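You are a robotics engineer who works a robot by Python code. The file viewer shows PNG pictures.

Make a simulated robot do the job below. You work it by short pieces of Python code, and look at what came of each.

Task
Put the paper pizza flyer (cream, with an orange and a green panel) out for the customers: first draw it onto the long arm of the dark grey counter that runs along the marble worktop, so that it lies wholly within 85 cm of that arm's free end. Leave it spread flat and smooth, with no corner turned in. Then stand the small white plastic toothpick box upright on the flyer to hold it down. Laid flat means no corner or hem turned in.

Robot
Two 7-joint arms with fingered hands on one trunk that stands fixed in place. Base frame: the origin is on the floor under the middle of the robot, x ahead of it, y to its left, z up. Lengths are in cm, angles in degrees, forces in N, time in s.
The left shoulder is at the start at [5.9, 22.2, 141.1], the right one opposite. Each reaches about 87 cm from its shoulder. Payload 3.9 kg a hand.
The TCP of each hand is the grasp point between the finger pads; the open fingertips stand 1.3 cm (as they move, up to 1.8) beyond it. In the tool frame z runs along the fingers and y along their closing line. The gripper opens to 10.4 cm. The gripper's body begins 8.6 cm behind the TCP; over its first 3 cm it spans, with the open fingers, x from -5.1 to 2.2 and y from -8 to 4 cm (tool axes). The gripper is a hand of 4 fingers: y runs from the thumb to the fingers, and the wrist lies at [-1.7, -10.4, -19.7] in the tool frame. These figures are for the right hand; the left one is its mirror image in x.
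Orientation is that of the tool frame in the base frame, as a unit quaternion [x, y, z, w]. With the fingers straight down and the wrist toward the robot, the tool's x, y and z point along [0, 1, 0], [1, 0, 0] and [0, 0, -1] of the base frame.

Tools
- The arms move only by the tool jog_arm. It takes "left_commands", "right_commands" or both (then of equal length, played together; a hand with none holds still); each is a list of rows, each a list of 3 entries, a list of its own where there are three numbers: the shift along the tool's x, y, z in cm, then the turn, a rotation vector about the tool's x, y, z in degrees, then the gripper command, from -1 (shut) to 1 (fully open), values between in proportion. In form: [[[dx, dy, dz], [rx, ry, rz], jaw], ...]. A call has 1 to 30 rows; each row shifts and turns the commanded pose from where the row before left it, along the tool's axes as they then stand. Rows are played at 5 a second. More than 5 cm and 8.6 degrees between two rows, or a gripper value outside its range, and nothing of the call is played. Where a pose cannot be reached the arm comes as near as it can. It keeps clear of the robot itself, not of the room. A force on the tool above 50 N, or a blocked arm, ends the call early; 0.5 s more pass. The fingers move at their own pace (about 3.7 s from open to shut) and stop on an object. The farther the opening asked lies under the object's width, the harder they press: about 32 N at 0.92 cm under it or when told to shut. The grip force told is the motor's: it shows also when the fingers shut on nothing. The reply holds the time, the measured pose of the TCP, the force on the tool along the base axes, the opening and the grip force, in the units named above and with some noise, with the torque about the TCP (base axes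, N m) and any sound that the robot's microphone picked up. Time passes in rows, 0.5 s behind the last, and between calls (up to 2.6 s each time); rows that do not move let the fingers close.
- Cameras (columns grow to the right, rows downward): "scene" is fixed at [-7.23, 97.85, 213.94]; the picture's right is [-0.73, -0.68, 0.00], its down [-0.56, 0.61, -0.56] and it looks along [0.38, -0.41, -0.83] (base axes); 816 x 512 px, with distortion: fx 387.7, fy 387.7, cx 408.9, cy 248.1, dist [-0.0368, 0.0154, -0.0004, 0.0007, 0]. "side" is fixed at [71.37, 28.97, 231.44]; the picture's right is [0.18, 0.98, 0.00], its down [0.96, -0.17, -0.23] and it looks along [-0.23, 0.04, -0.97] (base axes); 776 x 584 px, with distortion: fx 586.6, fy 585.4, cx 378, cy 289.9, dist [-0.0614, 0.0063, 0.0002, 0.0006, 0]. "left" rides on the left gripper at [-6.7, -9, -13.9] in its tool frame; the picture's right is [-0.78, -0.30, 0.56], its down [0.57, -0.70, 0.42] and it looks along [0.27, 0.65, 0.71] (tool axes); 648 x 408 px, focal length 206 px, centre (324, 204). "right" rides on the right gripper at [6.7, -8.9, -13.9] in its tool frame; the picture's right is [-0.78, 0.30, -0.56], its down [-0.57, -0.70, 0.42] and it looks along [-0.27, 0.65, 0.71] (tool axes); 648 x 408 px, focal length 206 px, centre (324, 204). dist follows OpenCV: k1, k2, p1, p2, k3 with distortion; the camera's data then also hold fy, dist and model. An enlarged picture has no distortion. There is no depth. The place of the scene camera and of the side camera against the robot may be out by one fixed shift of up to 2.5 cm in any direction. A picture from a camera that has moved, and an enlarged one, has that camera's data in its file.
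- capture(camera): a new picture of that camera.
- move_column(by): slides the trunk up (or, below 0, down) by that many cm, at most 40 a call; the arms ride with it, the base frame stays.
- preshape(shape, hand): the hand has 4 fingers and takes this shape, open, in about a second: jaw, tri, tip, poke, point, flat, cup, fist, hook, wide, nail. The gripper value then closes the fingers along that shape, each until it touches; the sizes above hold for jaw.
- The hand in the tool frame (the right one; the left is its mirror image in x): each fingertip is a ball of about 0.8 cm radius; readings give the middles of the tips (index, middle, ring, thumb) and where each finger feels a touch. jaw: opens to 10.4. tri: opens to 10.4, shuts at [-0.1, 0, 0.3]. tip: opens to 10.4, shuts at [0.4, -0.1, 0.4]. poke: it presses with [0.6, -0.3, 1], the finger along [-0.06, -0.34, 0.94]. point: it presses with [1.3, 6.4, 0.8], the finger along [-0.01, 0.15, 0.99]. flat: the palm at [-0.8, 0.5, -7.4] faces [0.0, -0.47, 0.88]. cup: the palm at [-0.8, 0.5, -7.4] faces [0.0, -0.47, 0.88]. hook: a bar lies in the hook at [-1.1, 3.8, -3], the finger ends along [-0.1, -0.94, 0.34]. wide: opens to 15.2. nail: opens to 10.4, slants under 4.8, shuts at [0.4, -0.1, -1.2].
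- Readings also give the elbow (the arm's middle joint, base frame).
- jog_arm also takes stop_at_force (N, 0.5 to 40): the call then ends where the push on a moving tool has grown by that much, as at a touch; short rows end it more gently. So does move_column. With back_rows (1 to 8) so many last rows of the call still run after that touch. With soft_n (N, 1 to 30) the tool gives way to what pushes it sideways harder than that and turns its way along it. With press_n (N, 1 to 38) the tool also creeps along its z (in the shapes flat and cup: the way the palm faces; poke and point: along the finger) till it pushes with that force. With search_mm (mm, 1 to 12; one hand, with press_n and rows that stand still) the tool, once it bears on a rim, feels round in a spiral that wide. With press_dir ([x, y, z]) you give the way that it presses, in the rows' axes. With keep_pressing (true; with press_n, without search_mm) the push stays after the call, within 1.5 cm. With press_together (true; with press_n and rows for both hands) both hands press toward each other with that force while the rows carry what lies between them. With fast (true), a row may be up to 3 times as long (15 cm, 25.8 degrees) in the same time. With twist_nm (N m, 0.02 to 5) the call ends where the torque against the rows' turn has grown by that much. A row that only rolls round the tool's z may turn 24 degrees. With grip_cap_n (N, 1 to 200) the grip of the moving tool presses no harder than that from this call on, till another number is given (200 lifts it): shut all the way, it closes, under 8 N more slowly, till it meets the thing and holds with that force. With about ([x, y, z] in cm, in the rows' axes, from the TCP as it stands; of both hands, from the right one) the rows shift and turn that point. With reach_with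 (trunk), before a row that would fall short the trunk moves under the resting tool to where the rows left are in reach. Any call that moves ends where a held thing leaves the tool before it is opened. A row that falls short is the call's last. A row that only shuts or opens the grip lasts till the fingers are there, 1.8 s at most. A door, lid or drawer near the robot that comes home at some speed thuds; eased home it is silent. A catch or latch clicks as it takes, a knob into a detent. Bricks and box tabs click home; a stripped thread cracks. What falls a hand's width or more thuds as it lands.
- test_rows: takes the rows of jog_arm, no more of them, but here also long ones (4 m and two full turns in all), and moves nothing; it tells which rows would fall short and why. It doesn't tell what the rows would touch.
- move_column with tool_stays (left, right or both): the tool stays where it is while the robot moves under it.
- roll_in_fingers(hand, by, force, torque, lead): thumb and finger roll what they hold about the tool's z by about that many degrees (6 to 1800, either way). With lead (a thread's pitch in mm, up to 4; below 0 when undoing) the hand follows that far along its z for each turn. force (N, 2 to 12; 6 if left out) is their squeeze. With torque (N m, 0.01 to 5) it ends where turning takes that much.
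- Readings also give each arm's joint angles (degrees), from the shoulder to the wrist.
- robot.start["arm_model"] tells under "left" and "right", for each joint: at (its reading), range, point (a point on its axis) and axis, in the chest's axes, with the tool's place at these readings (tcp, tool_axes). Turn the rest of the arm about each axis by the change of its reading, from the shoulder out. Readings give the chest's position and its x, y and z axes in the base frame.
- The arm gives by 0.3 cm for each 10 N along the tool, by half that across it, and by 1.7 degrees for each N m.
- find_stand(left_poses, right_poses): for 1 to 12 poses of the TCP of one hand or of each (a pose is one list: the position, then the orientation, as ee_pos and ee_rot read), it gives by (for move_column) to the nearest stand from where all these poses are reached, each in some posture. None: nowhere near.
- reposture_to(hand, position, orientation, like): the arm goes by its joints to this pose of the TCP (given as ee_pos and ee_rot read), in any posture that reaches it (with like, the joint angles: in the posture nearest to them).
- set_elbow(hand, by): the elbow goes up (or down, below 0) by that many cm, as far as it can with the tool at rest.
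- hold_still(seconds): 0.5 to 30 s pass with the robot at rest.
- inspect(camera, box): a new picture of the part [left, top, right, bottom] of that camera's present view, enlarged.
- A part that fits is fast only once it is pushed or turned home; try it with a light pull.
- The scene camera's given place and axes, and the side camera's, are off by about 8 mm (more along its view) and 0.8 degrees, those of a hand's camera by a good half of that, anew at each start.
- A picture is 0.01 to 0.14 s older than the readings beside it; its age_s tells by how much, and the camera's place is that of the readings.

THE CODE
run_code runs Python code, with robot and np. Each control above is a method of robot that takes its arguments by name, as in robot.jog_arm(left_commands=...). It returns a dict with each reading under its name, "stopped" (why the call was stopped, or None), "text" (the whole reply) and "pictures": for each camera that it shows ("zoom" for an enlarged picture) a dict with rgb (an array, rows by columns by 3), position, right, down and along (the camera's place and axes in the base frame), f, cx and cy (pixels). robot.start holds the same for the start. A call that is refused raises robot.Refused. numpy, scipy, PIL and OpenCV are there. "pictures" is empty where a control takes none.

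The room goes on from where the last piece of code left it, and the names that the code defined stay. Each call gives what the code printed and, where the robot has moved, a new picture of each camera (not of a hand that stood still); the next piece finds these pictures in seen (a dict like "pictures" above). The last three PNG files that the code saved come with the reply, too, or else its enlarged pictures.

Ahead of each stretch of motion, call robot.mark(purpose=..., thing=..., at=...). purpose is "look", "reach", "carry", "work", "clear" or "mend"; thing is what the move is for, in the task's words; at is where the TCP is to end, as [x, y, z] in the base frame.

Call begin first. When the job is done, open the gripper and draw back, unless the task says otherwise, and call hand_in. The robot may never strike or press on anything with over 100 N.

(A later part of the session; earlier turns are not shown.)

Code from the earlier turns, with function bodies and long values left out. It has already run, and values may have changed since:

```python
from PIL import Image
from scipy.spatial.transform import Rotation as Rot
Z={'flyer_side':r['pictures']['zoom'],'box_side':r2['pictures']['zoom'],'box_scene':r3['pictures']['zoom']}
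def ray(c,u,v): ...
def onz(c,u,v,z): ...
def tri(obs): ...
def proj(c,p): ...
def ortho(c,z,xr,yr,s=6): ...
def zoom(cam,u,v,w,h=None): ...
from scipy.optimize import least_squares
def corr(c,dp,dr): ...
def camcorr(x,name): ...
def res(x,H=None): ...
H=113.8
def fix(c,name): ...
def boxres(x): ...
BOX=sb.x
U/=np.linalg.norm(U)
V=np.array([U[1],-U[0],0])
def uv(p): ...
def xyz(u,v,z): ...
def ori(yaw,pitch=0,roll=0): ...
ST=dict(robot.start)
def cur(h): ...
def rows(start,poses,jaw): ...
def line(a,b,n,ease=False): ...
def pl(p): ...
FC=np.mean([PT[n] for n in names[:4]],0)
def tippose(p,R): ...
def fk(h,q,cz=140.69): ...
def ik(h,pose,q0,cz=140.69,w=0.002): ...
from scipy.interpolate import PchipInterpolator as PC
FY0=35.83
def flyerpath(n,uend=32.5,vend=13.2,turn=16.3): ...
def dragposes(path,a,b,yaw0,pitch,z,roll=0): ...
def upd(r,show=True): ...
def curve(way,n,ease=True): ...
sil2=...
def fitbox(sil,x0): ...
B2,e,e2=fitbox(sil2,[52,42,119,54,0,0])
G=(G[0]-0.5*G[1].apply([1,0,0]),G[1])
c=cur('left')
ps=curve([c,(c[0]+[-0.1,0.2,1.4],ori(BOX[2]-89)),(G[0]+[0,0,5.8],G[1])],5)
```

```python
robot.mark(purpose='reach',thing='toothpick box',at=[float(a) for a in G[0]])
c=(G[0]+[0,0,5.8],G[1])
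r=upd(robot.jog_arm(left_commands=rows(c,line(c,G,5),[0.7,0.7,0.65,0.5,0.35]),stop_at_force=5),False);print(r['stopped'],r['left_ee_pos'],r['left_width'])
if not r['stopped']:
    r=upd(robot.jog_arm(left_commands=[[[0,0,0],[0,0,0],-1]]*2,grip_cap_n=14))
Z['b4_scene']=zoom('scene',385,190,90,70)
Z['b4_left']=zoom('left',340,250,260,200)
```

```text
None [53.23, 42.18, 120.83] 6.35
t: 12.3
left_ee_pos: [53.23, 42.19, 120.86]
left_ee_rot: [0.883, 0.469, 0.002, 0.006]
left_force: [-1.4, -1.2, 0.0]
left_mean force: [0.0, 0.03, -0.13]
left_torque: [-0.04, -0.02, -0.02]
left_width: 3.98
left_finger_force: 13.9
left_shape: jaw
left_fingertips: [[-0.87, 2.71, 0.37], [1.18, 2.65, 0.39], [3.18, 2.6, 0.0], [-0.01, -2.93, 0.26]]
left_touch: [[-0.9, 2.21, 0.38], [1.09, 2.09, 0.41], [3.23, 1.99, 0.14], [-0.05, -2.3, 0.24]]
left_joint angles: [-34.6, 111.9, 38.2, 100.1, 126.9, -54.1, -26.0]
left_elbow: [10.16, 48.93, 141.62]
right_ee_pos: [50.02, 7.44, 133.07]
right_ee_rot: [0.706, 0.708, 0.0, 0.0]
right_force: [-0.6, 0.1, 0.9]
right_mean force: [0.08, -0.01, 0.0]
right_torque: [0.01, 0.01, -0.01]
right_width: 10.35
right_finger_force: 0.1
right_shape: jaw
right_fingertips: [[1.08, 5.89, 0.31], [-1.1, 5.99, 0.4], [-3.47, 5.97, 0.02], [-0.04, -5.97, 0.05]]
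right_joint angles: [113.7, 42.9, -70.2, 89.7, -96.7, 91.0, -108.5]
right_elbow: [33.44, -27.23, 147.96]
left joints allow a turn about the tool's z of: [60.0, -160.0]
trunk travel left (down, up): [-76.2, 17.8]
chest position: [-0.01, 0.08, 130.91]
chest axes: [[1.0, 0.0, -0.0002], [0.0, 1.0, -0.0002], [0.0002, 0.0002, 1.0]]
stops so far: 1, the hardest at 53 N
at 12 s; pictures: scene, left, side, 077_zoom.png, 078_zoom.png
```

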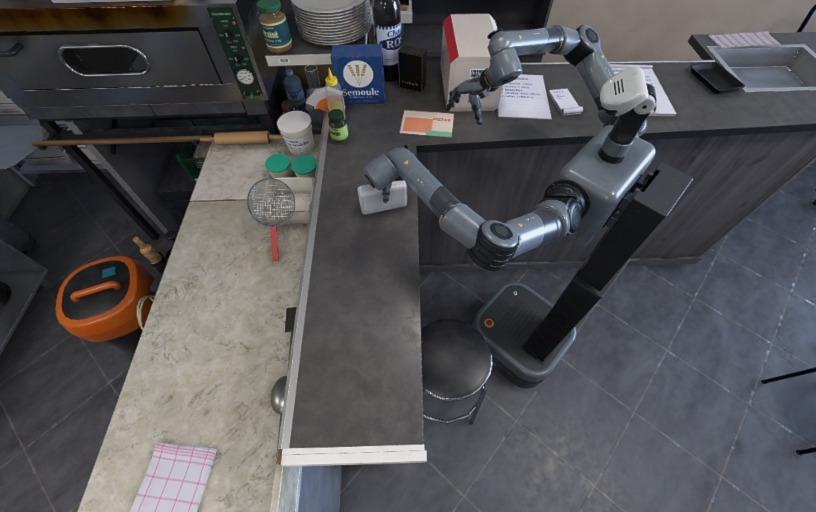

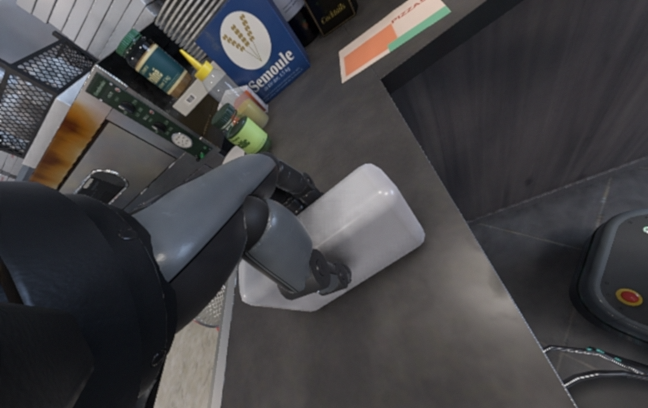

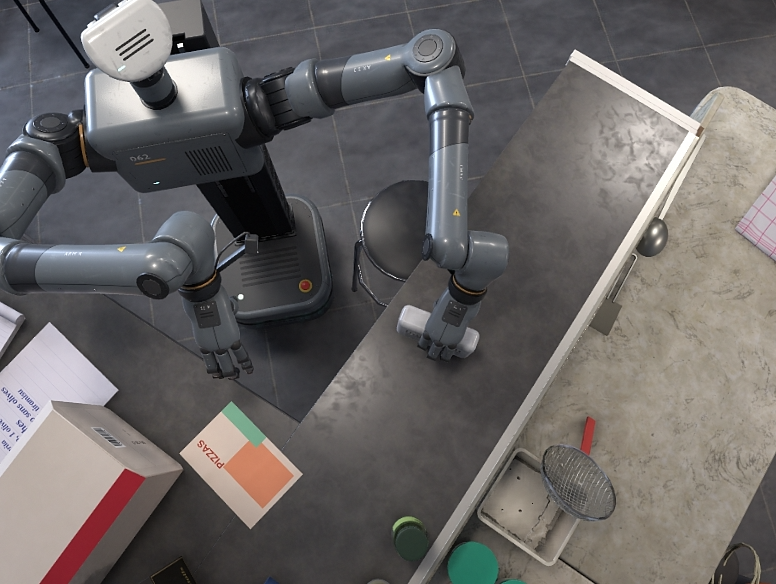

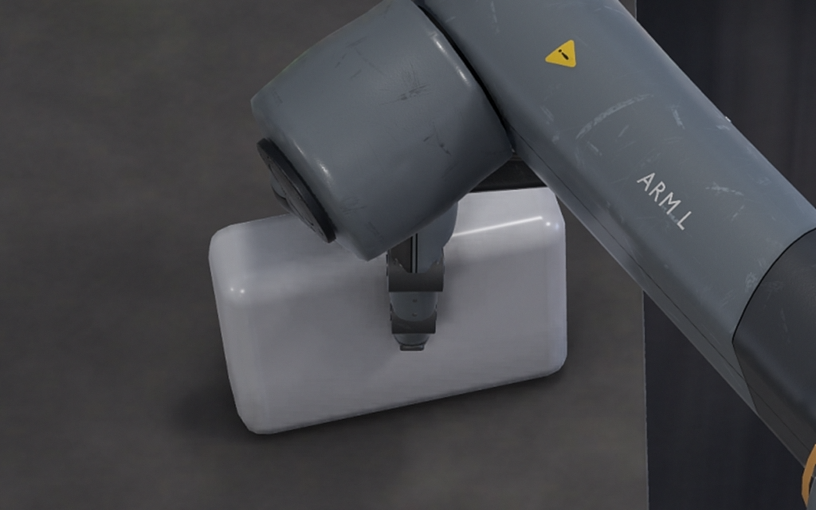

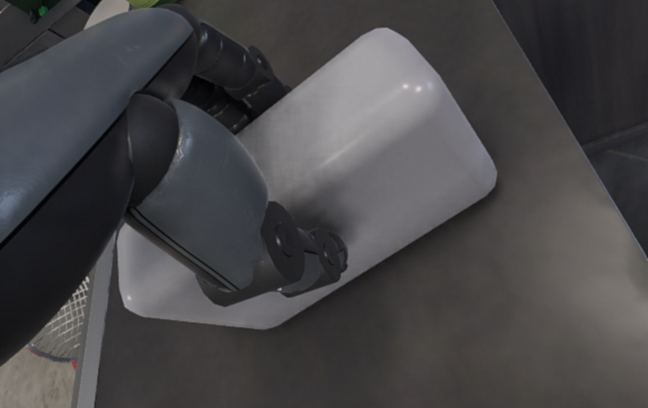

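```python
GRASP=cur('left')
W=(xyz(52,13,127.0),ori(-36))
robot.mark(purpose='carry',thing='toothpick box',at=[float(a) for a in W[0]])
ps=curve([G,(G[0]+[0,0,3],G[1]),(xyz(36,11.5,126.5),ori(-34.5)),W],12)
rw=rows(G,ps,-1);t=robot.test_rows(left_commands=rw);print(t['text'])
if t['text'].startswith('every row'):
    r=upd(robot.jog_arm(left_commands=rw),False);print(r['stopped'])
    if not r['stopped']:
        path,Lp=flyerpath(18,uend=32.5,turn=18);dp=dragposes(path,0,1,36,8,H+0.8)
        robot.mark(purpose='reach',thing='pizza flyer',at=[float(a) for a in dp[0][0]])
        upd(robot.preshape(shape='flat',hand='right'))
Z['f2_side']=robot.inspect(camera='side',box=[160,380,330,550])['pictures']['zoom']
```

```text
every row is in reach
left fingertips at the last pose, as now bent (base frame): [[41.1, 57.9, 126.2], [42.3, 59.5, 126.2], [43.4, 61.2, 126.6], [37.1, 61.9, 126.3]]
None
t: 16.2
left_ee_pos: [39.53, 60.29, 126.5]
left_ee_rot: [0.89, 0.455, 0.001, 0.006]
left_force: [-0.2, -1.1, -0.1]
left_torque: [-0.02, 0.01, 0.06]
left_width: 3.97
left_finger_force: 13.5
left_shape: jaw
left_fingertips: [[-0.87, 2.71, 0.37], [1.18, 2.65, 0.39], [3.18, 2.6, 0.0], [-0.01, -2.93, 0.26]]
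left_touch: [[-0.92, 2.21, 0.38], [1.07, 2.08, 0.39], [3.17, 1.96, -0.03], [0.01, -2.41, 0.29]]
left_joint angles: [-31.4, 88.4, 57.3, 83.9, 116.9, -91.8, -44.2]
left_elbow: [3.81, 51.2, 133.25]
right_ee_pos: [50.03, 7.47, 133.07]
right_ee_rot: [0.707, 0.707, 0.0, 0.0]
right_force: [0.4, 0.1, -0.2]
right_torque: [-0.02, 0.01, 0.03]
right_width: 0.0
right_finger_force: 0.2
right_shape: flat
right_fingertips: [[1.57, 9.33, -2.23], [-1.08, 10.34, -1.81], [-3.83, 9.36, -2.01], [4.82, 5.21, -4.55]]
right_joint angles: [113.6, 42.9, -70.3, 89.9, -96.8, 90.9, -108.3]
right_elbow: [33.53, -27.6, 147.97]
trunk travel left (down, up): [-76.2, 17.8]
chest position: [0.04, 0.11, 130.97]
chest axes: [[1.0, 0.0, -0.0002], [0.0, 1.0, -0.0003], [0.0002, 0.0003, 1.0]]
stops so far: 1, the hardest at 53 N
at 16 s; pictures: scene, right, left, side, 083_zoom.png
```

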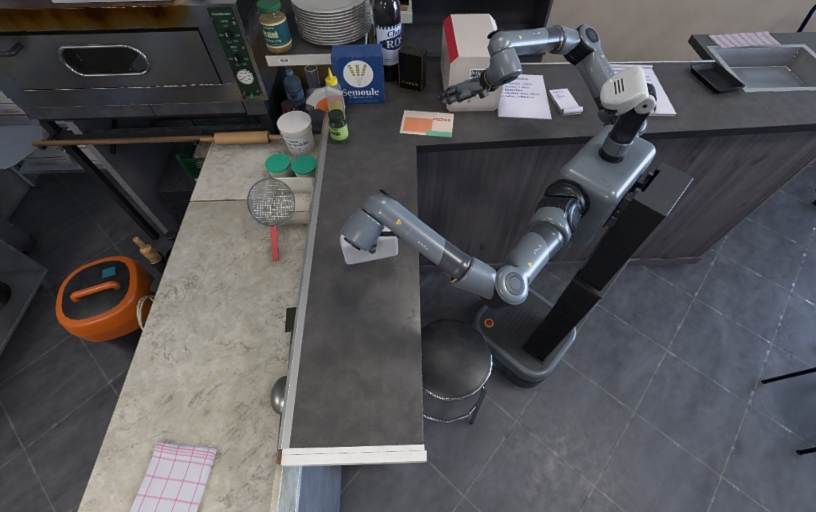

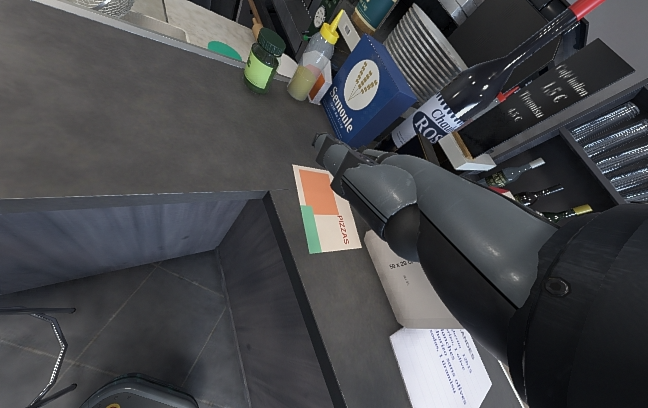

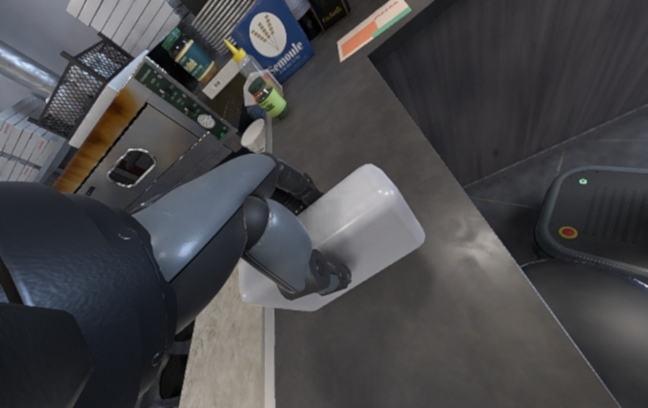

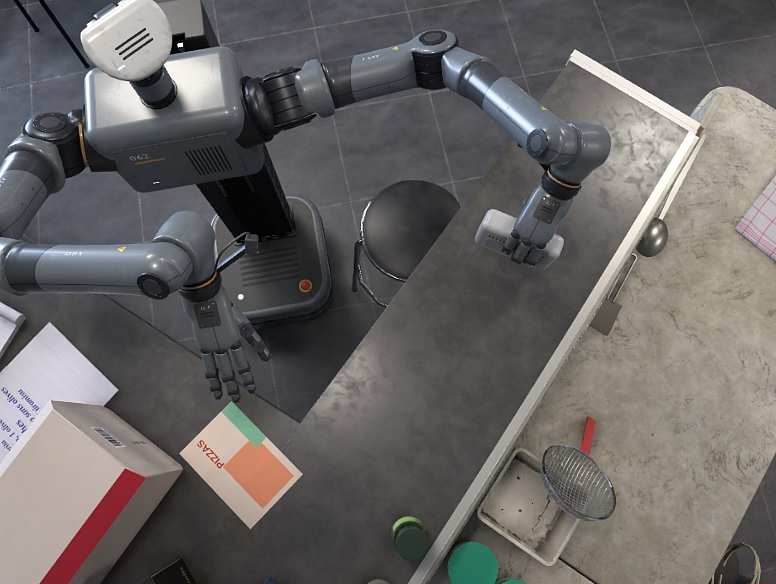

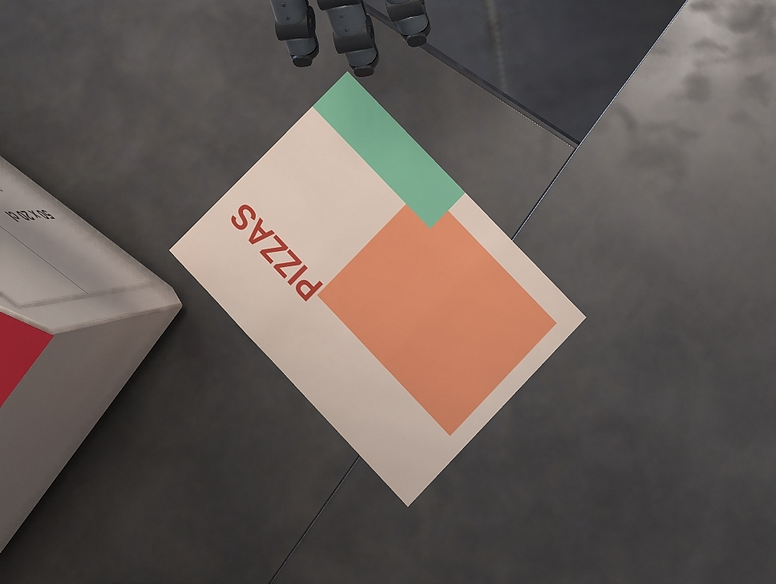

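```python
TIP=np.array([-1.08,10.34,-1.81])
PAR=dict(a=0.3,b=1.0,yaw0=35,pitch=10,roll=-2.3)
path,Lp=flyerpath(18,uend=32.5,turn=18);dp=dragposes(path,z=H+0.8,**PAR)
print([np.round(dp[0][0]+dp[0][1].apply(f),2) for f in ST['right_fingertips']])
c=cur('right');HV=(dp[0][0]+[0,0,3.0],dp[0][1])
mid=line(c,HV,4)[2];mid=(mid[0]+[0,0,2],mid[1])
ps=curve([c,mid,HV],11)
q=np.array(ST['right_joint angles'])
for i,p in enumerate(ps+dp):
    q,e=ik('right',p,q,130.97)
    if i%3==1: print(i,np.round(q),round(e,2),[(uv(k).tolist(),round(k[2])) for k in fk('right',q,130.97)[2][[3,5]]])
t=robot.test_rows(right_commands=rows(c,ps+dp,1));print(t['text'])
if t['text'].startswith('every row'):
    upd(robot.jog_arm(right_commands=rows(c,ps,1)))
    Z['f3_side']=robot.inspect(camera='side',box=[60,280,340,550])['pictures']['zoom']
    Z['f3_scene']=zoom('scene',470,110,200,125)
```

```text
[array([ 68.43,   3.43, 114.73]), array([ 70.82,   1.86, 114.6 ]), array([ 71.58,  -0.96, 114.74]), array([ 62.87,   3.58, 116.17])]
1 [ 110.   47.  -71.   93.  -99.   85. -113.] 0.0 [([-9.39, -52.99], 147), ([9.47, -24.69], 150)]
4 [ 100.   55.  -72.   98. -104.   69. -127.] 0.0 [([-12.72, -56.8], 143), ([2.3, -26.06], 144)]
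7 [  89.   60.  -74.   97. -105.   52. -145.] 0.0 [([-14.63, -59.83], 138), ([-4.71, -27.09], 137)]
10 [  82.   60.  -76.   94. -103.   42. -157.] 0.0 [([-15.2, -60.76], 136), ([-8.46, -27.43], 132)]
13 [  82.   47.  -77.   79. -104.   40. -159.] 0.0 [([-13.63, -54.51], 133), ([-8.0, -21.07], 129)]
16 [  86.   29.  -77.   59. -103.   41. -162.] 0.0 [([-8.87, -46.54], 132), ([-4.0, -12.86], 129)]
19 [  90.   20.  -78.   58. -108.   43. -154.] 0.0 [([-5.41, -43.04], 133), ([4.13, -10.45], 129)]
22 [  93.   14.  -79.   61. -111.   44. -146.] 0.0 [([-2.58, -40.93], 134), ([11.97, -10.34], 129)]
25 [  96.    6.  -79.   59. -113.   46. -143.] 0.0 [([1.31, -38.76], 134), ([19.6, -10.28], 129)]
28 [  99.   -5.  -77.   53. -113.   46. -143.] 0.0 [([6.49, -36.94], 134), ([27.1, -10.04], 129)]
every row is in reach
right fingertips at the last pose, as now bent (base frame): [[49.4, 47.7, 114.8], [52.1, 46.9, 114.6], [53.7, 44.5, 114.8], [44.0, 46.0, 116.3]]
t: 19.0
left_ee_pos: [39.51, 60.28, 126.5]
left_ee_rot: [0.89, 0.455, 0.001, 0.006]
left_force: [0.8, -0.6, -0.6]
left_torque: [0.04, 0.0, 0.01]
left_width: 3.81
left_finger_force: 14.1
left_shape: jaw
left_fingertips: [[-0.87, 2.71, 0.37], [1.18, 2.65, 0.39], [3.18, 2.6, 0.0], [0.13, -3.02, 0.29]]
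left_touch: [[-0.91, 2.11, 0.36], [1.12, 2.03, 0.37], [3.19, 2.1, 0.07], [0.11, -2.37, 0.36]]
left_joint angles: [-31.4, 88.4, 57.3, 83.9, 116.9, -91.8, -44.2]
left_elbow: [3.81, 51.2, 133.25]
right_ee_pos: [62.16, -2.87, 113.83]
right_ee_rot: [0.458, 0.884, 0.069, 0.058]
right_force: [0.0, -0.3, 1.3]
right_torque: [0.01, -0.02, 0.0]
right_width: 0.0
right_finger_force: 0.1
right_shape: flat
right_fingertips: [[1.62, 9.27, -2.09], [-1.2, 10.57, -1.94], [-3.92, 9.69, -2.39], [4.04, 5.63, -4.73]]
right_joint angles: [81.0, 60.3, -74.5, 94.1, -103.7, 42.2, -157.1]
right_elbow: [32.04, -39.38, 135.18]
right joints allow a turn about the tool's z of: [360.0, 0.0]
trunk travel left (down, up): [-76.2, 17.8]
chest position: [0.02, 0.1, 130.97]
chest axes: [[1.0, 0.0, -0.0001], [0.0, 1.0, -0.0002], [0.0001, 0.0002, 1.0]]
stops so far: 1, the hardest at 53 N
at 19 s; pictures: scene, right, side, 087_zoom.png, 088_zoom.png
```

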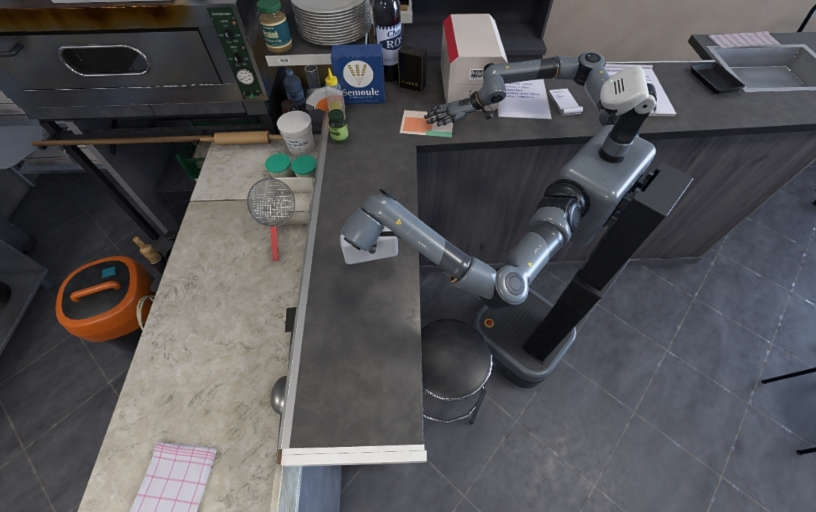

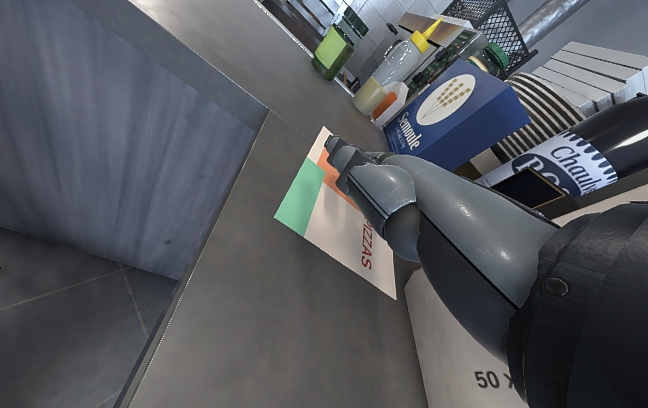

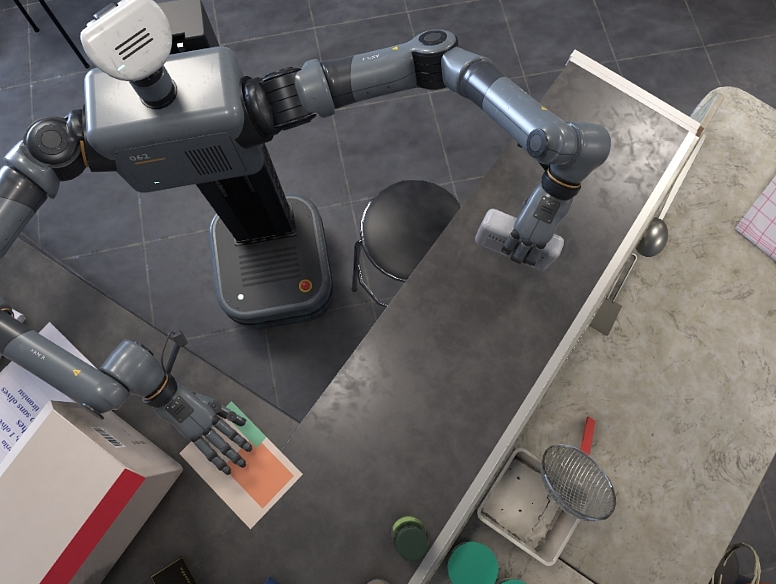

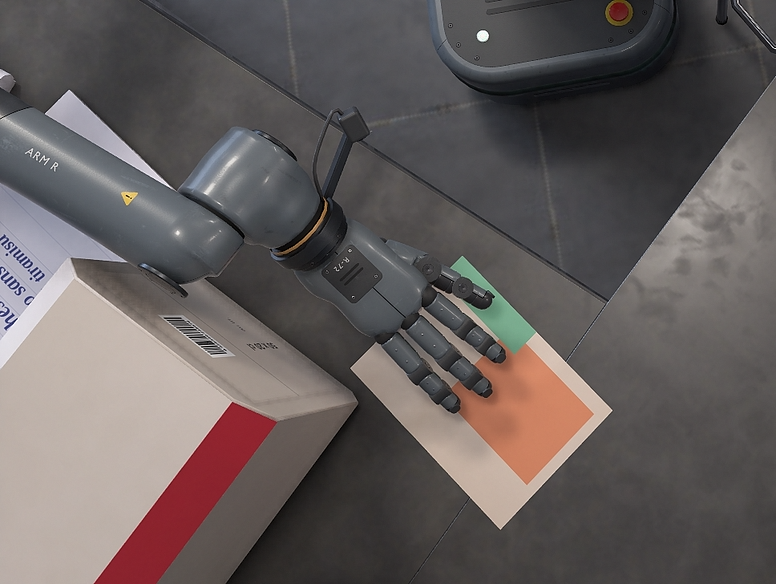

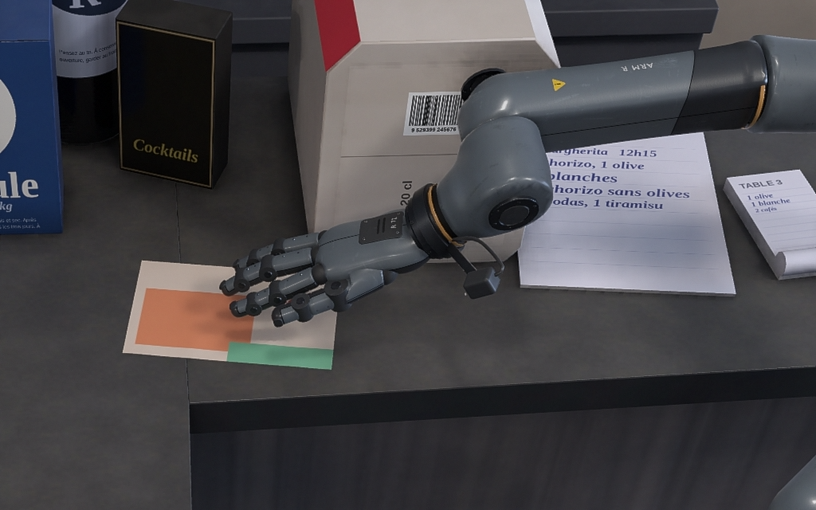

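```python
a,b=fix(Z['f3_side'],'side'),fix(Z['f3_scene'],'scene')
for n,o in{'carton top front':[(a,277,421),(b,327,73)],'carton top2':[(a,231,401),(b,358,46)],'carton near top':[(a,72,259),(b,535,38)],'warn':[(a,129,199),(b,558,86)],'cap':[(a,158,284),(b,480,74)]}.items():
    p,e=tri(o);print(n,uv(p),round(p[2],1),e)
q=ST['right_joint angles'];p,R,J=fk('right',q,130.97)
q2=np.array(q)+[0,0,0,0,0,1,0];ax=Rot.from_matrix(fk('right',q2,130.97)[1]@R.T).as_rotvec();ax/=np.linalg.norm(ax)
print('wrist',uv(J[5]),J[5][2],'axis6',ax@U,ax@V,ax[2])
c=cur('right');print([np.round(c[0]+c[1].apply(f),2) for f in ST['right_fingertips']])
PAR['roll']=1.0
dp=dragposes(path,z=H+0.8,**PAR)
print([np.round(dp[0][0]+dp[0][1].apply(f),2) for f in ST['right_fingertips']])
print(robot.test_rows(right_commands=rows(c,dp,1))['text'])
```

```text
carton top front [-19.98 -12.35] 134.1 [0.0, 0.0]
carton top2 [-20.18 -15.11] 136.6 [0.23, 0.23]
carton near top [-19.16 -30.57] 137.9 [0.54, 0.54]
warn [-13.87 -31.54] 136.4 [0.03, 0.03]
cap [-17.45 -25.62] 135.5 [0.16, 0.16]
wrist [ -8.41 -27.47] 131.379019693522 axis6 0.9377389464664241 -0.13088052482224227 -0.3217389570790197
[array([ 68.32,   3.6 , 117.45]), array([ 71.01,   2.05, 117.64]), array([ 71.79,  -0.71, 118.03]), array([ 63.58,   3.32, 119.31])]
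[array([ 68.37,   3.44, 114.74]), array([ 71.06,   1.88, 114.77]), array([ 71.85,  -0.89, 115.01]), array([ 63.69,   3.08, 116.75])]
every row is in reach
right fingertips at the last pose, as now bent (base frame): [[49.4, 47.5, 114.9], [52.2, 46.8, 115.0], [54.0, 44.4, 115.2], [44.9, 45.7, 116.9]]
at 19 s; pictures: scene, side
```

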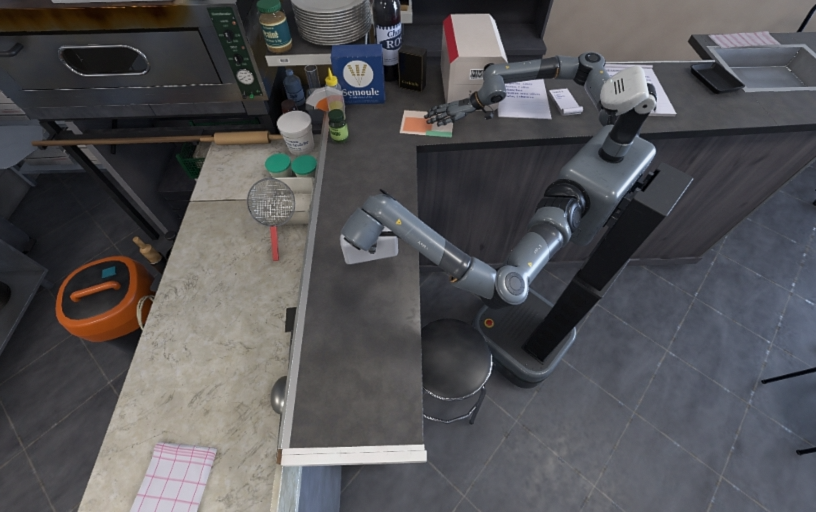

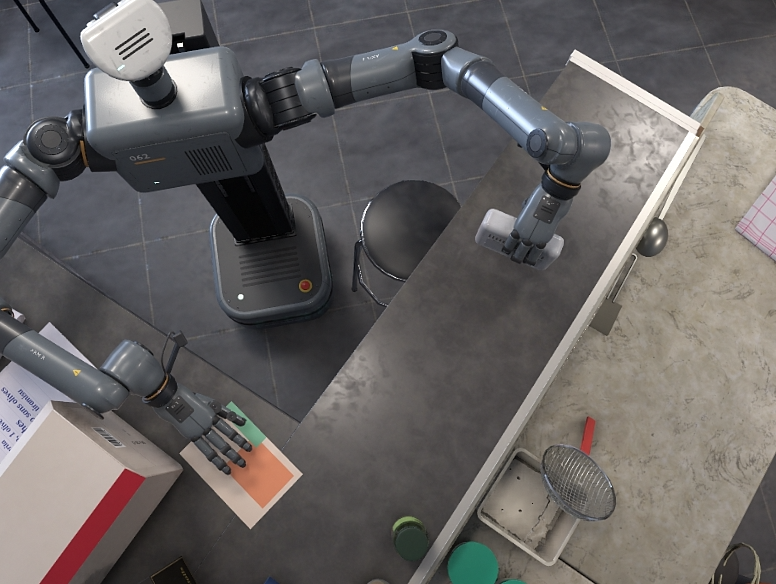

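```python
def flyerpath(n,uend=32.5,vend=13.5,turn=21):
    c=uv(FC)
    K=np.array([[c[0],c[1],0],[-11.7,3,0],[-9.0,9,0.5],[-4,12,2],[4,12.8,5.5],[18,13.1,turn*0.65],[uend,vend,turn]])
    s=np.r_[0,np.cumsum(np.linalg.norm(np.diff(K[:,:2],axis=0),axis=1))]
    return PC(s,K)(np.linspace(0,s[-1],n+1)),s[-1]
def corners(u,v,t):
    an=np.radians(FY0+t);A=np.array([np.cos(an),np.sin(an),0]);B=np.array([-A[1],A[0],0])
    return [uv(xyz(u,v,H)+a*A+b*B).tolist() for a,b in[(-10,7),(10,7),(10,-7),(-10,-7)]]
def capu(q,cz=130.97):
    p,R,J=fk('right',q,cz);ax=Rot.from_matrix(fk('right',np.array(q)+[0,0,0,0,0,1,0],cz)[1]@R.T).as_rotvec();ax/=np.linalg.norm(ax)
    return uv(J[5]-9.5*ax)
print('now',capu(ST['right_joint angles']))
c=cur('right')
for par,turn,ue in[(dict(a=0.3,b=1.5,yaw0=33,pitch=10,roll=0.5),21,33),(dict(a=0.3,b=1.5,yaw0=33,pitch=10,roll=0.5),19,33),(dict(a=0.3,b=1.5,yaw0=33,pitch=11,roll=0.5),21,34),(dict(a=0.3,b=1.5,yaw0=33,pitch=11,roll=0.5),20,33)]:
    path,Lp=flyerpath(24,uend=ue,turn=turn);dp=dragposes(path,z=H+0.8,**par)
    q=np.array(ST['right_joint angles']);o=[]
    for p in dp[:7]:
        q,e=ik('right',p,q,130.97);o.append(capu(q).tolist())
    print(o[::2]);print(robot.test_rows(right_commands=rows(c,dp,1))['text'].split('\n')[0])
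for k in path[::2]: print(np.round(k,1),corners(*k))
```

```text
now [-17.32 -26.23]
[[-16.61, -25.79], [-16.2, -21.27], [-15.22, -16.94], [-13.29, -13.0]]
every row is in reach
[[-16.61, -25.79], [-16.2, -21.27], [-15.22, -16.94], [-13.29, -13.0]]
right hand would fall short: row 25 (row 25: the arm would meet the robot's body; short by 2.3 cm and 1.0 degrees; another posture of the arm reaches the last pose; with reach_with the robot looks for a place from which the rows are in reach)
[[-16.49, -25.98], [-16.08, -21.37], [-15.06, -16.96], [-13.06, -13.01]]
right hand would fall short: row 25 (row 25: the arm would meet the robot's body; short by 1.2 cm and 0.0 degrees; another posture of the arm reaches the last pose; with reach_with the robot looks for a place from which the rows are in reach)
[[-16.49, -25.98], [-16.09, -21.44], [-15.11, -17.11], [-13.2, -13.17]]
every row is in reach
[-12.8  -4.5   0. ] [[-4.57, -13.52], [-7.21, 6.31], [-21.09, 4.46], [-18.45, -15.37]]
[-12.3   0.2   0. ] [[-4.04, -8.74], [-6.68, 11.09], [-20.56, 9.23], [-17.91, -10.59]]
[-11.2   4.9   0.1] [[-2.91, -4.13], [-5.54, 15.7], [-19.41, 13.86], [-16.79, -5.97]]
[-9.   9.   0.5] [[-0.78, -0.01], [-3.25, 19.84], [-17.14, 18.11], [-14.67, -1.74]]
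[-4.9 11.7  1.7] [[3.05, 2.52], [0.99, 22.41], [-12.94, 20.96], [-10.87, 1.07]]
[-0.3 12.5  3.5] [[7.35, 3.04], [5.91, 22.99], [-8.05, 21.98], [-6.61, 2.03]]
[ 4.5 12.8  5.7] [[11.79, 3.05], [11.14, 23.04], [-2.85, 22.58], [-2.2, 2.59]]
[ 9.2 12.9  8.2] [[16.11, 2.87], [16.33, 22.87], [2.33, 23.02], [2.11, 3.02]]
[14.  13.  10.9] [[20.4, 2.64], [21.54, 22.61], [7.56, 23.41], [6.42, 3.44]]
[18.7 13.1 13.4] [[24.7, 2.47], [26.71, 22.36], [12.78, 23.77], [10.77, 3.87]]
[23.5 13.2 15.7] [[29.02, 2.35], [31.83, 22.15], [17.97, 24.12], [15.16, 4.32]]
[28.2 13.4 17.9] [[33.35, 2.27], [36.92, 21.95], [23.14, 24.45], [19.57, 4.78]]
[33.  13.5 20. ] [[37.69, 2.23], [41.98, 21.76], [28.31, 24.77], [24.02, 5.24]]
at 19 s; pictures: scene, side
```

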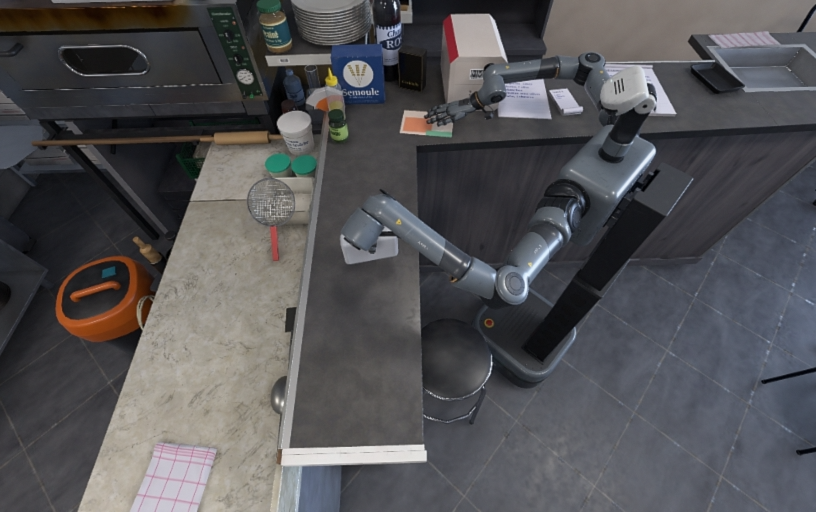

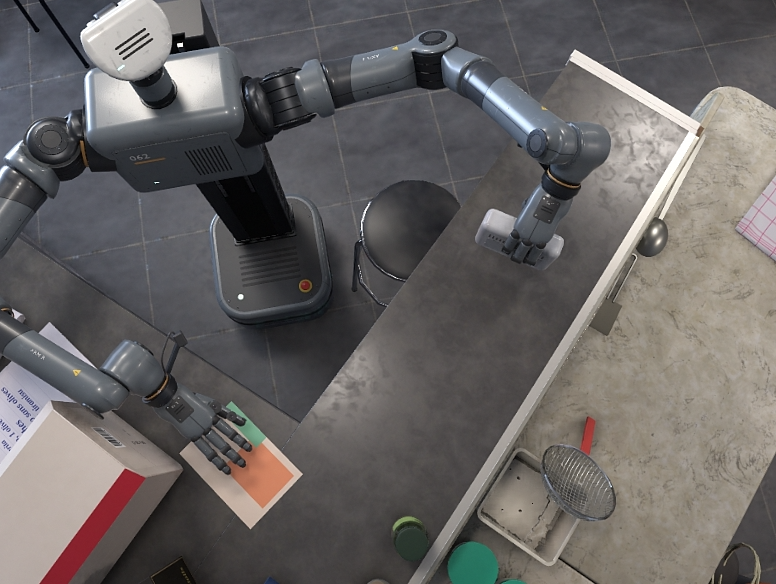

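```python
PAR=dict(a=0.3,b=1.5,yaw0=33,pitch=10.5,roll=0.5)
path,Lp=flyerpath(40,uend=33,turn=20.5);dp=dragposes(path,z=H+0.8,**PAR)
A=dp[0]
robot.mark(purpose='reach',thing='pizza flyer',at=[float(a) for a in A[0]])
A1=(A[0]+[0,0,1.0],A[1]);A2=(A[0]+[0,0,-1.4],A[1])
ps=line(HV,A1,3)+line(A1,A2,8)
r=upd(robot.jog_arm(right_commands=rows(HV,ps,1),stop_at_force=3))
c=cur('right');print([np.round(c[0]+c[1].apply(f),2) for f in ST['right_fingertips']])
Z['f4_side']=robot.inspect(camera='side',box=[60,280,340,550])['pictures']['zoom']
Z['f4_left']=zoom('left',385,45,140,90)
```

```text
t: 21.7
left_ee_pos: [39.5, 60.29, 126.5]
left_ee_rot: [0.89, 0.455, 0.001, 0.006]
left_force: [1.3, 0.2, -0.6]
left_torque: [-0.02, 0.0, 0.01]
left_width: 3.82
left_finger_force: 13.1
left_shape: jaw
left_fingertips: [[-0.87, 2.71, 0.37], [1.18, 2.65, 0.39], [3.18, 2.6, 0.0], [-0.14, -2.96, 0.31]]
left_touch: [[-0.91, 2.16, 0.33], [1.1, 2.08, 0.39], [3.19, 1.99, 0.0], [0.12, -2.42, 0.31]]
left_joint angles: [-31.4, 88.4, 57.3, 83.9, 116.9, -91.8, -44.2]
left_elbow: [3.81, 51.2, 133.25]
right_ee_pos: [61.63, -2.03, 110.7]
right_ee_rot: [0.476, 0.874, 0.085, 0.04]
right_force: [0.2, 1.0, 1.3]
right_torque: [0.07, -0.1, -0.01]
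right_width: 0.0
right_finger_force: 0.1
right_shape: flat
right_fingertips: [[1.64, 9.41, -2.27], [-1.1, 10.54, -2.03], [-3.92, 9.69, -2.39], [4.04, 5.63, -4.73]]
right_joint angles: [78.3, 59.0, -75.3, 94.9, -108.6, 39.4, -150.3]
right_elbow: [31.94, -39.7, 133.92]
right joints allow a turn about the tool's z of: [340.0, -10.0]
trunk travel left (down, up): [-76.3, 17.7]
chest position: [0.01, 0.11, 130.97]
chest axes: [[1.0, 0.0, 0.0], [0.0, 1.0, -0.0003], [0.0, 0.0003, 1.0]]
stops so far: 1, the hardest at 53 N
stopped in row 10 (right hand): the force on the tool changed by as much as was asked; the commanded pose now lies on the row's line, as far along as the tool got
[array([ 68.17,   4.1 , 114.71]), array([ 70.63,   2.43, 114.65]), array([ 71.4 ,  -0.43, 114.81]), array([ 63.37,   3.83, 116.44])]
at 22 s; pictures: scene, right, side, 098_zoom.png, 099_zoom.png
```

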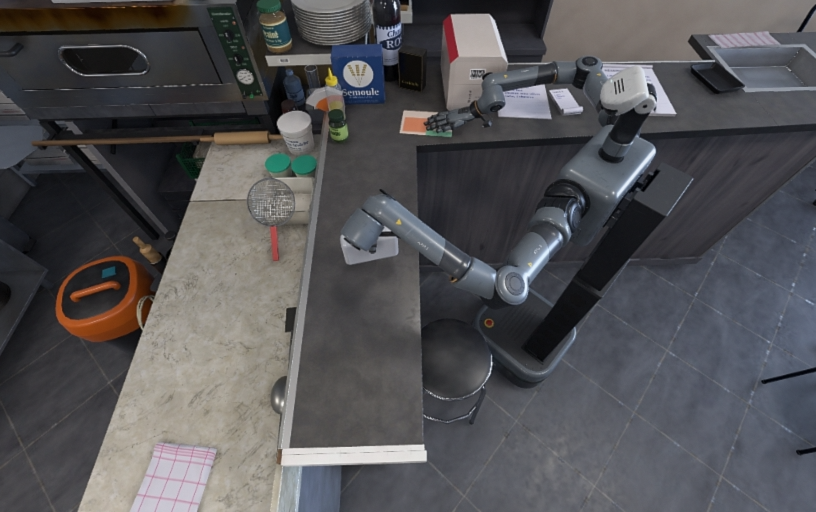

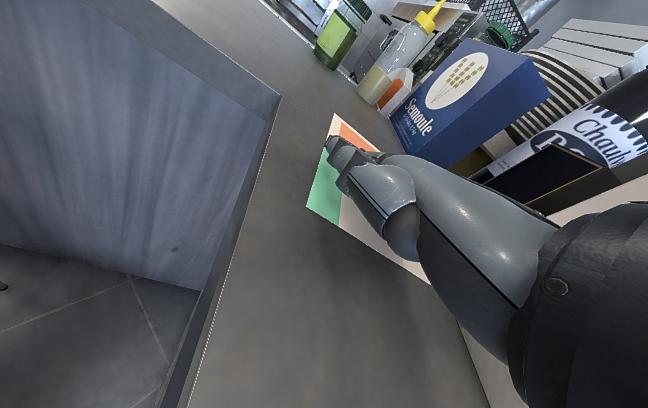

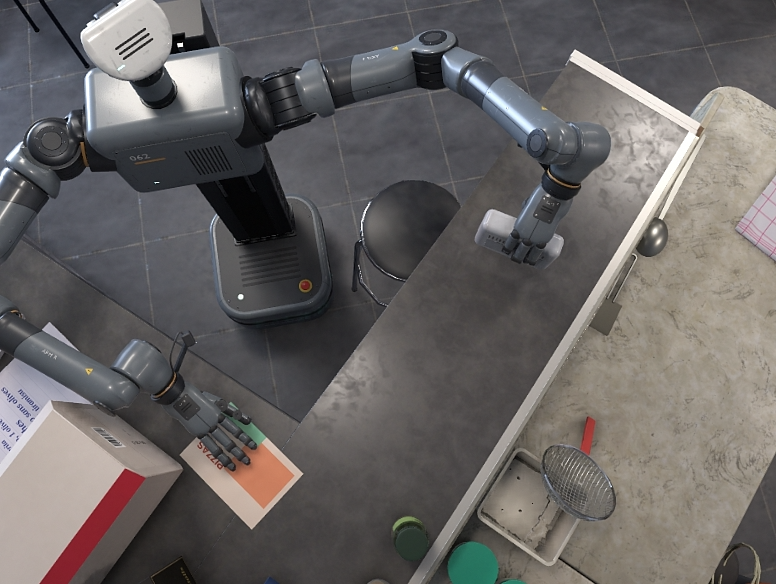

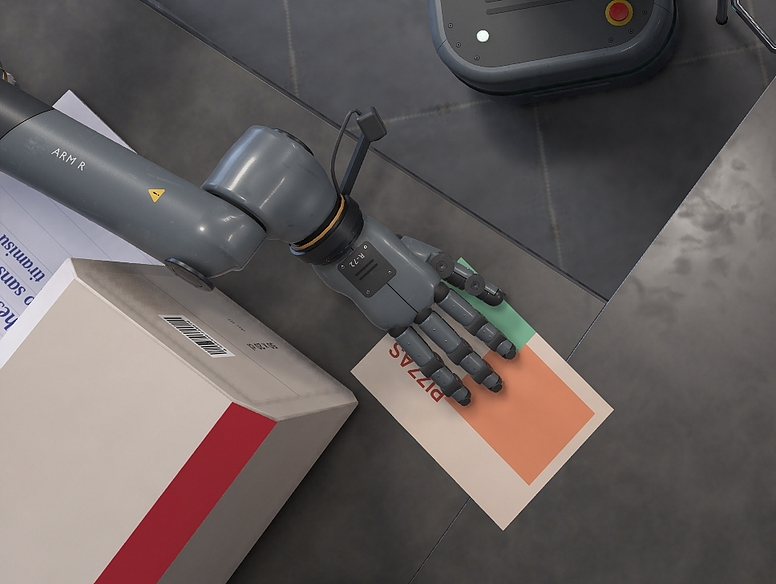

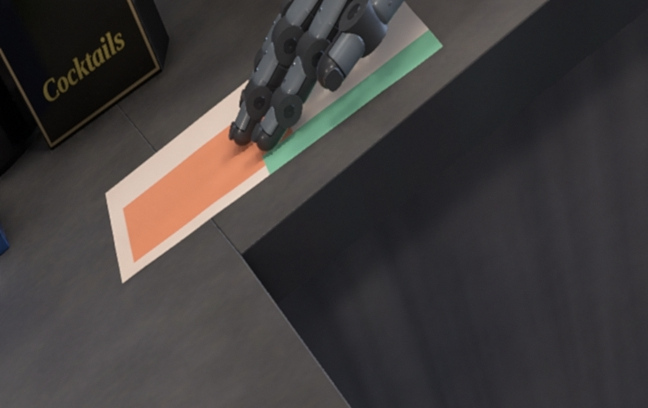

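```python
robot.mark(purpose='work',thing='pizza flyer',at=[float(a) for a in dp[-1][0]])
DN=[float(a) for a in A[1].inv().apply([0,0,-1])]
def brief(r,h='right'):
    print(r['stopped'])
    for l in r['text'].split('\n'):
        if not l.startswith('left' if h=='right' else 'right') and not l.startswith('chest'): print(l)
    c=cur(h);print([(uv(c[0]+c[1].apply(f)).tolist(),round((c[0]+c[1].apply(f))[2],2)) for f in ST[h+'_fingertips']])
ps=[dp[0],dp[0]]+line(dp[0],dp[1],2)+dp[2:6]
r=upd(robot.jog_arm(right_commands=rows(dp[0],ps,1),press_n=3,press_dir=DN),False);brief(r)
Z['f5_side']=robot.inspect(camera='side',box=[160,380,380,560])['pictures']['zoom']
Z['f5_left']=zoom('left',370,50,140,90)
print(corners(*path[5]))
```

```text
None
t: 23.8
right_ee_pos: [66.08, 3.52, 110.8]
right_ee_rot: [0.475, 0.874, 0.087, 0.042]
right_force: [-0.3, 0.6, 2.4]
right_torque: [0.12, -0.22, 0.0]
right_width: 0.0
right_finger_force: 0.1
right_shape: flat
right_fingertips: [[1.55, 9.36, -2.27], [-1.1, 10.54, -2.03], [-3.92, 9.69, -2.39], [4.04, 5.63, -4.73]]
right_joint angles: [81.1, 45.4, -75.4, 79.5, -107.7, 40.2, -153.3]
right_elbow: [35.77, -33.01, 132.89]
right joints allow a turn about the tool's z of: [130.0, 0.0]
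trunk travel left (down, up): [-76.3, 17.7]
stops so far: 1, the hardest at 53 N
[([-7.51, 2.47], np.float64(114.84)), ([-10.33, 3.18], np.float64(114.81)), ([-12.95, 1.78], np.float64(114.97)), ([-4.33, -1.15], np.float64(116.56))]
[[-3.54, -6.44], [-6.19, 13.38], [-20.07, 11.53], [-17.42, -8.29]]
at 24 s; pictures: scene, right, side, 102_zoom.png, 103_zoom.png
```

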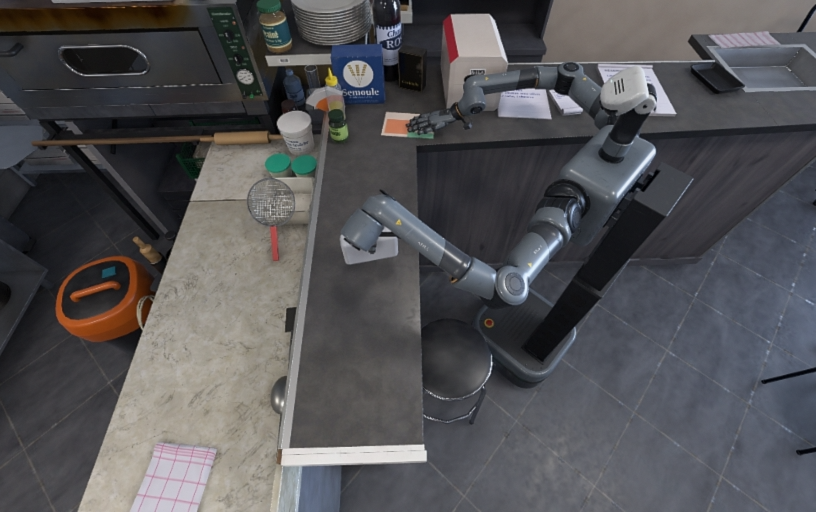

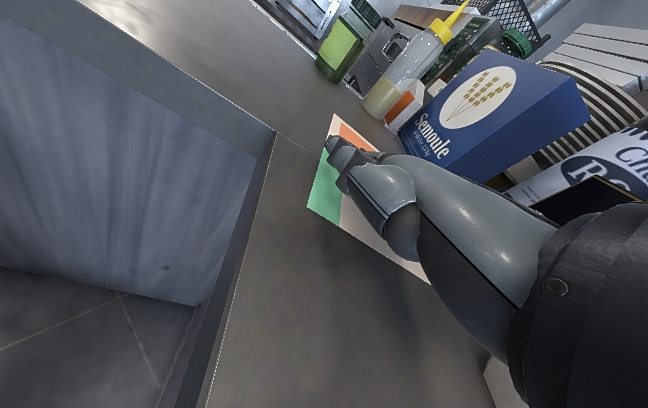

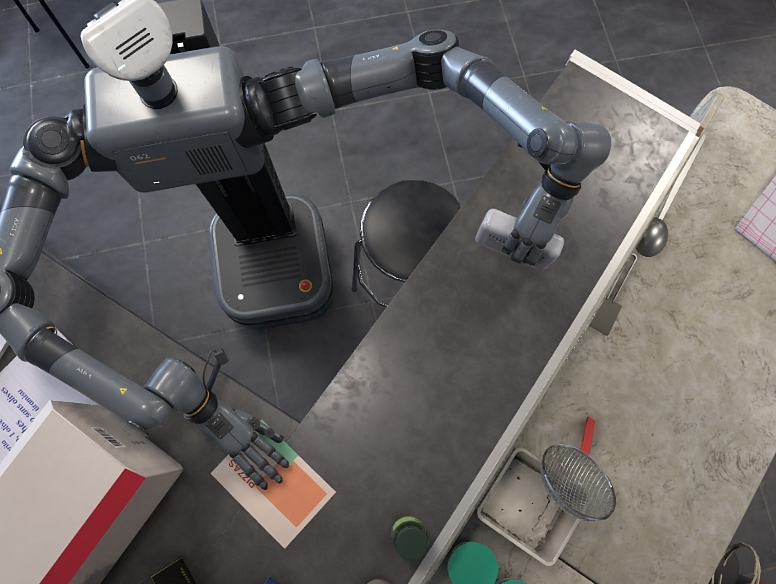

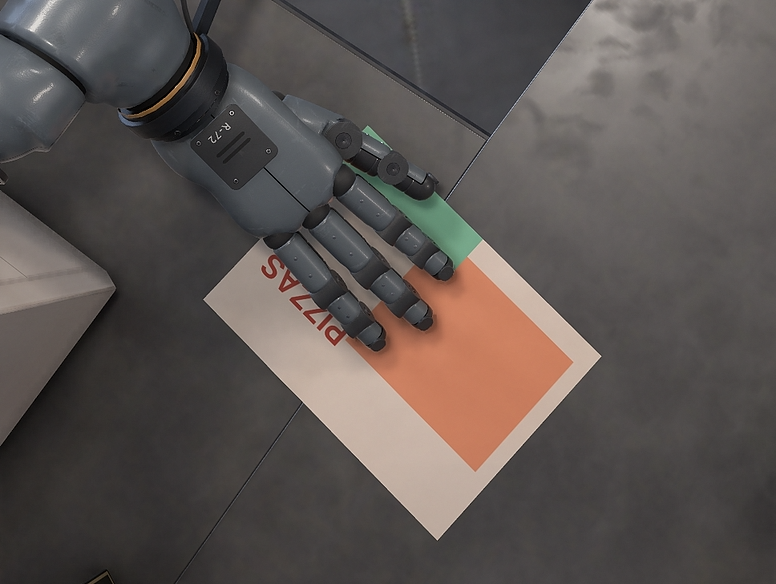

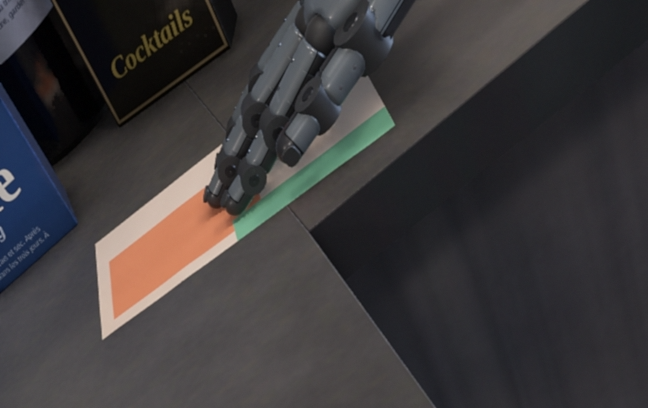

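```python
fp=PC(np.arange(41),path)
t=np.arange(1,31)/30;t=0.6*t+0.4*t*t*(3-2*t)
pp=fp(np.clip(5+35*t,0,40));ps=dragposes(pp,z=H+0.8,**PAR)
rw=rows(dp[5],ps,1);t=robot.test_rows(right_commands=rw);print(t['text'])
if t['text'].startswith('every row'):
    r=upd(robot.jog_arm(right_commands=rw,press_n=3,press_dir=DN),False);brief(r)
    Z['f6_side']=robot.inspect(camera='side',box=[350,250,550,420])['pictures']['zoom']
    Z['f6_scene']=zoom('scene',385,205,130,90)
```

```text
every row is in reach
right fingertips at the last pose, as now bent (base frame): [[48.8, 48.4, 114.7], [51.7, 47.8, 114.6], [53.4, 45.4, 114.8], [44.3, 46.6, 116.3]]
None
t: 30.4
right_ee_pos: [44.94, 40.39, 110.88]
right_ee_rot: [0.312, 0.945, 0.093, 0.027]
right_force: [1.6, -0.7, 3.7]
right_torque: [0.25, -0.22, -0.09]
right_width: 9.61
right_finger_force: 0.0
right_shape: flat
right_fingertips: [[1.57, 9.47, -2.47], [-1.1, 10.5, -1.88], [-3.92, 9.69, -2.39], [4.04, 5.63, -4.73]]
right_joint angles: [97.6, -9.5, -73.4, 50.2, -114.9, 45.1, -144.5]
right_elbow: [33.21, -5.41, 132.31]
right joints allow a turn about the tool's z of: [0.0, -10.0]
trunk travel left (down, up): [-76.3, 17.7]
stops so far: 1, the hardest at 53 N
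[([36.95, 12.0], np.float64(115.14)), ([34.52, 13.58], np.float64(114.74)), ([31.59, 13.19], np.float64(115.06)), ([38.64, 7.43], np.float64(116.63))]
at 30 s; pictures: scene, right, side, 107_zoom.png, 108_zoom.png
```

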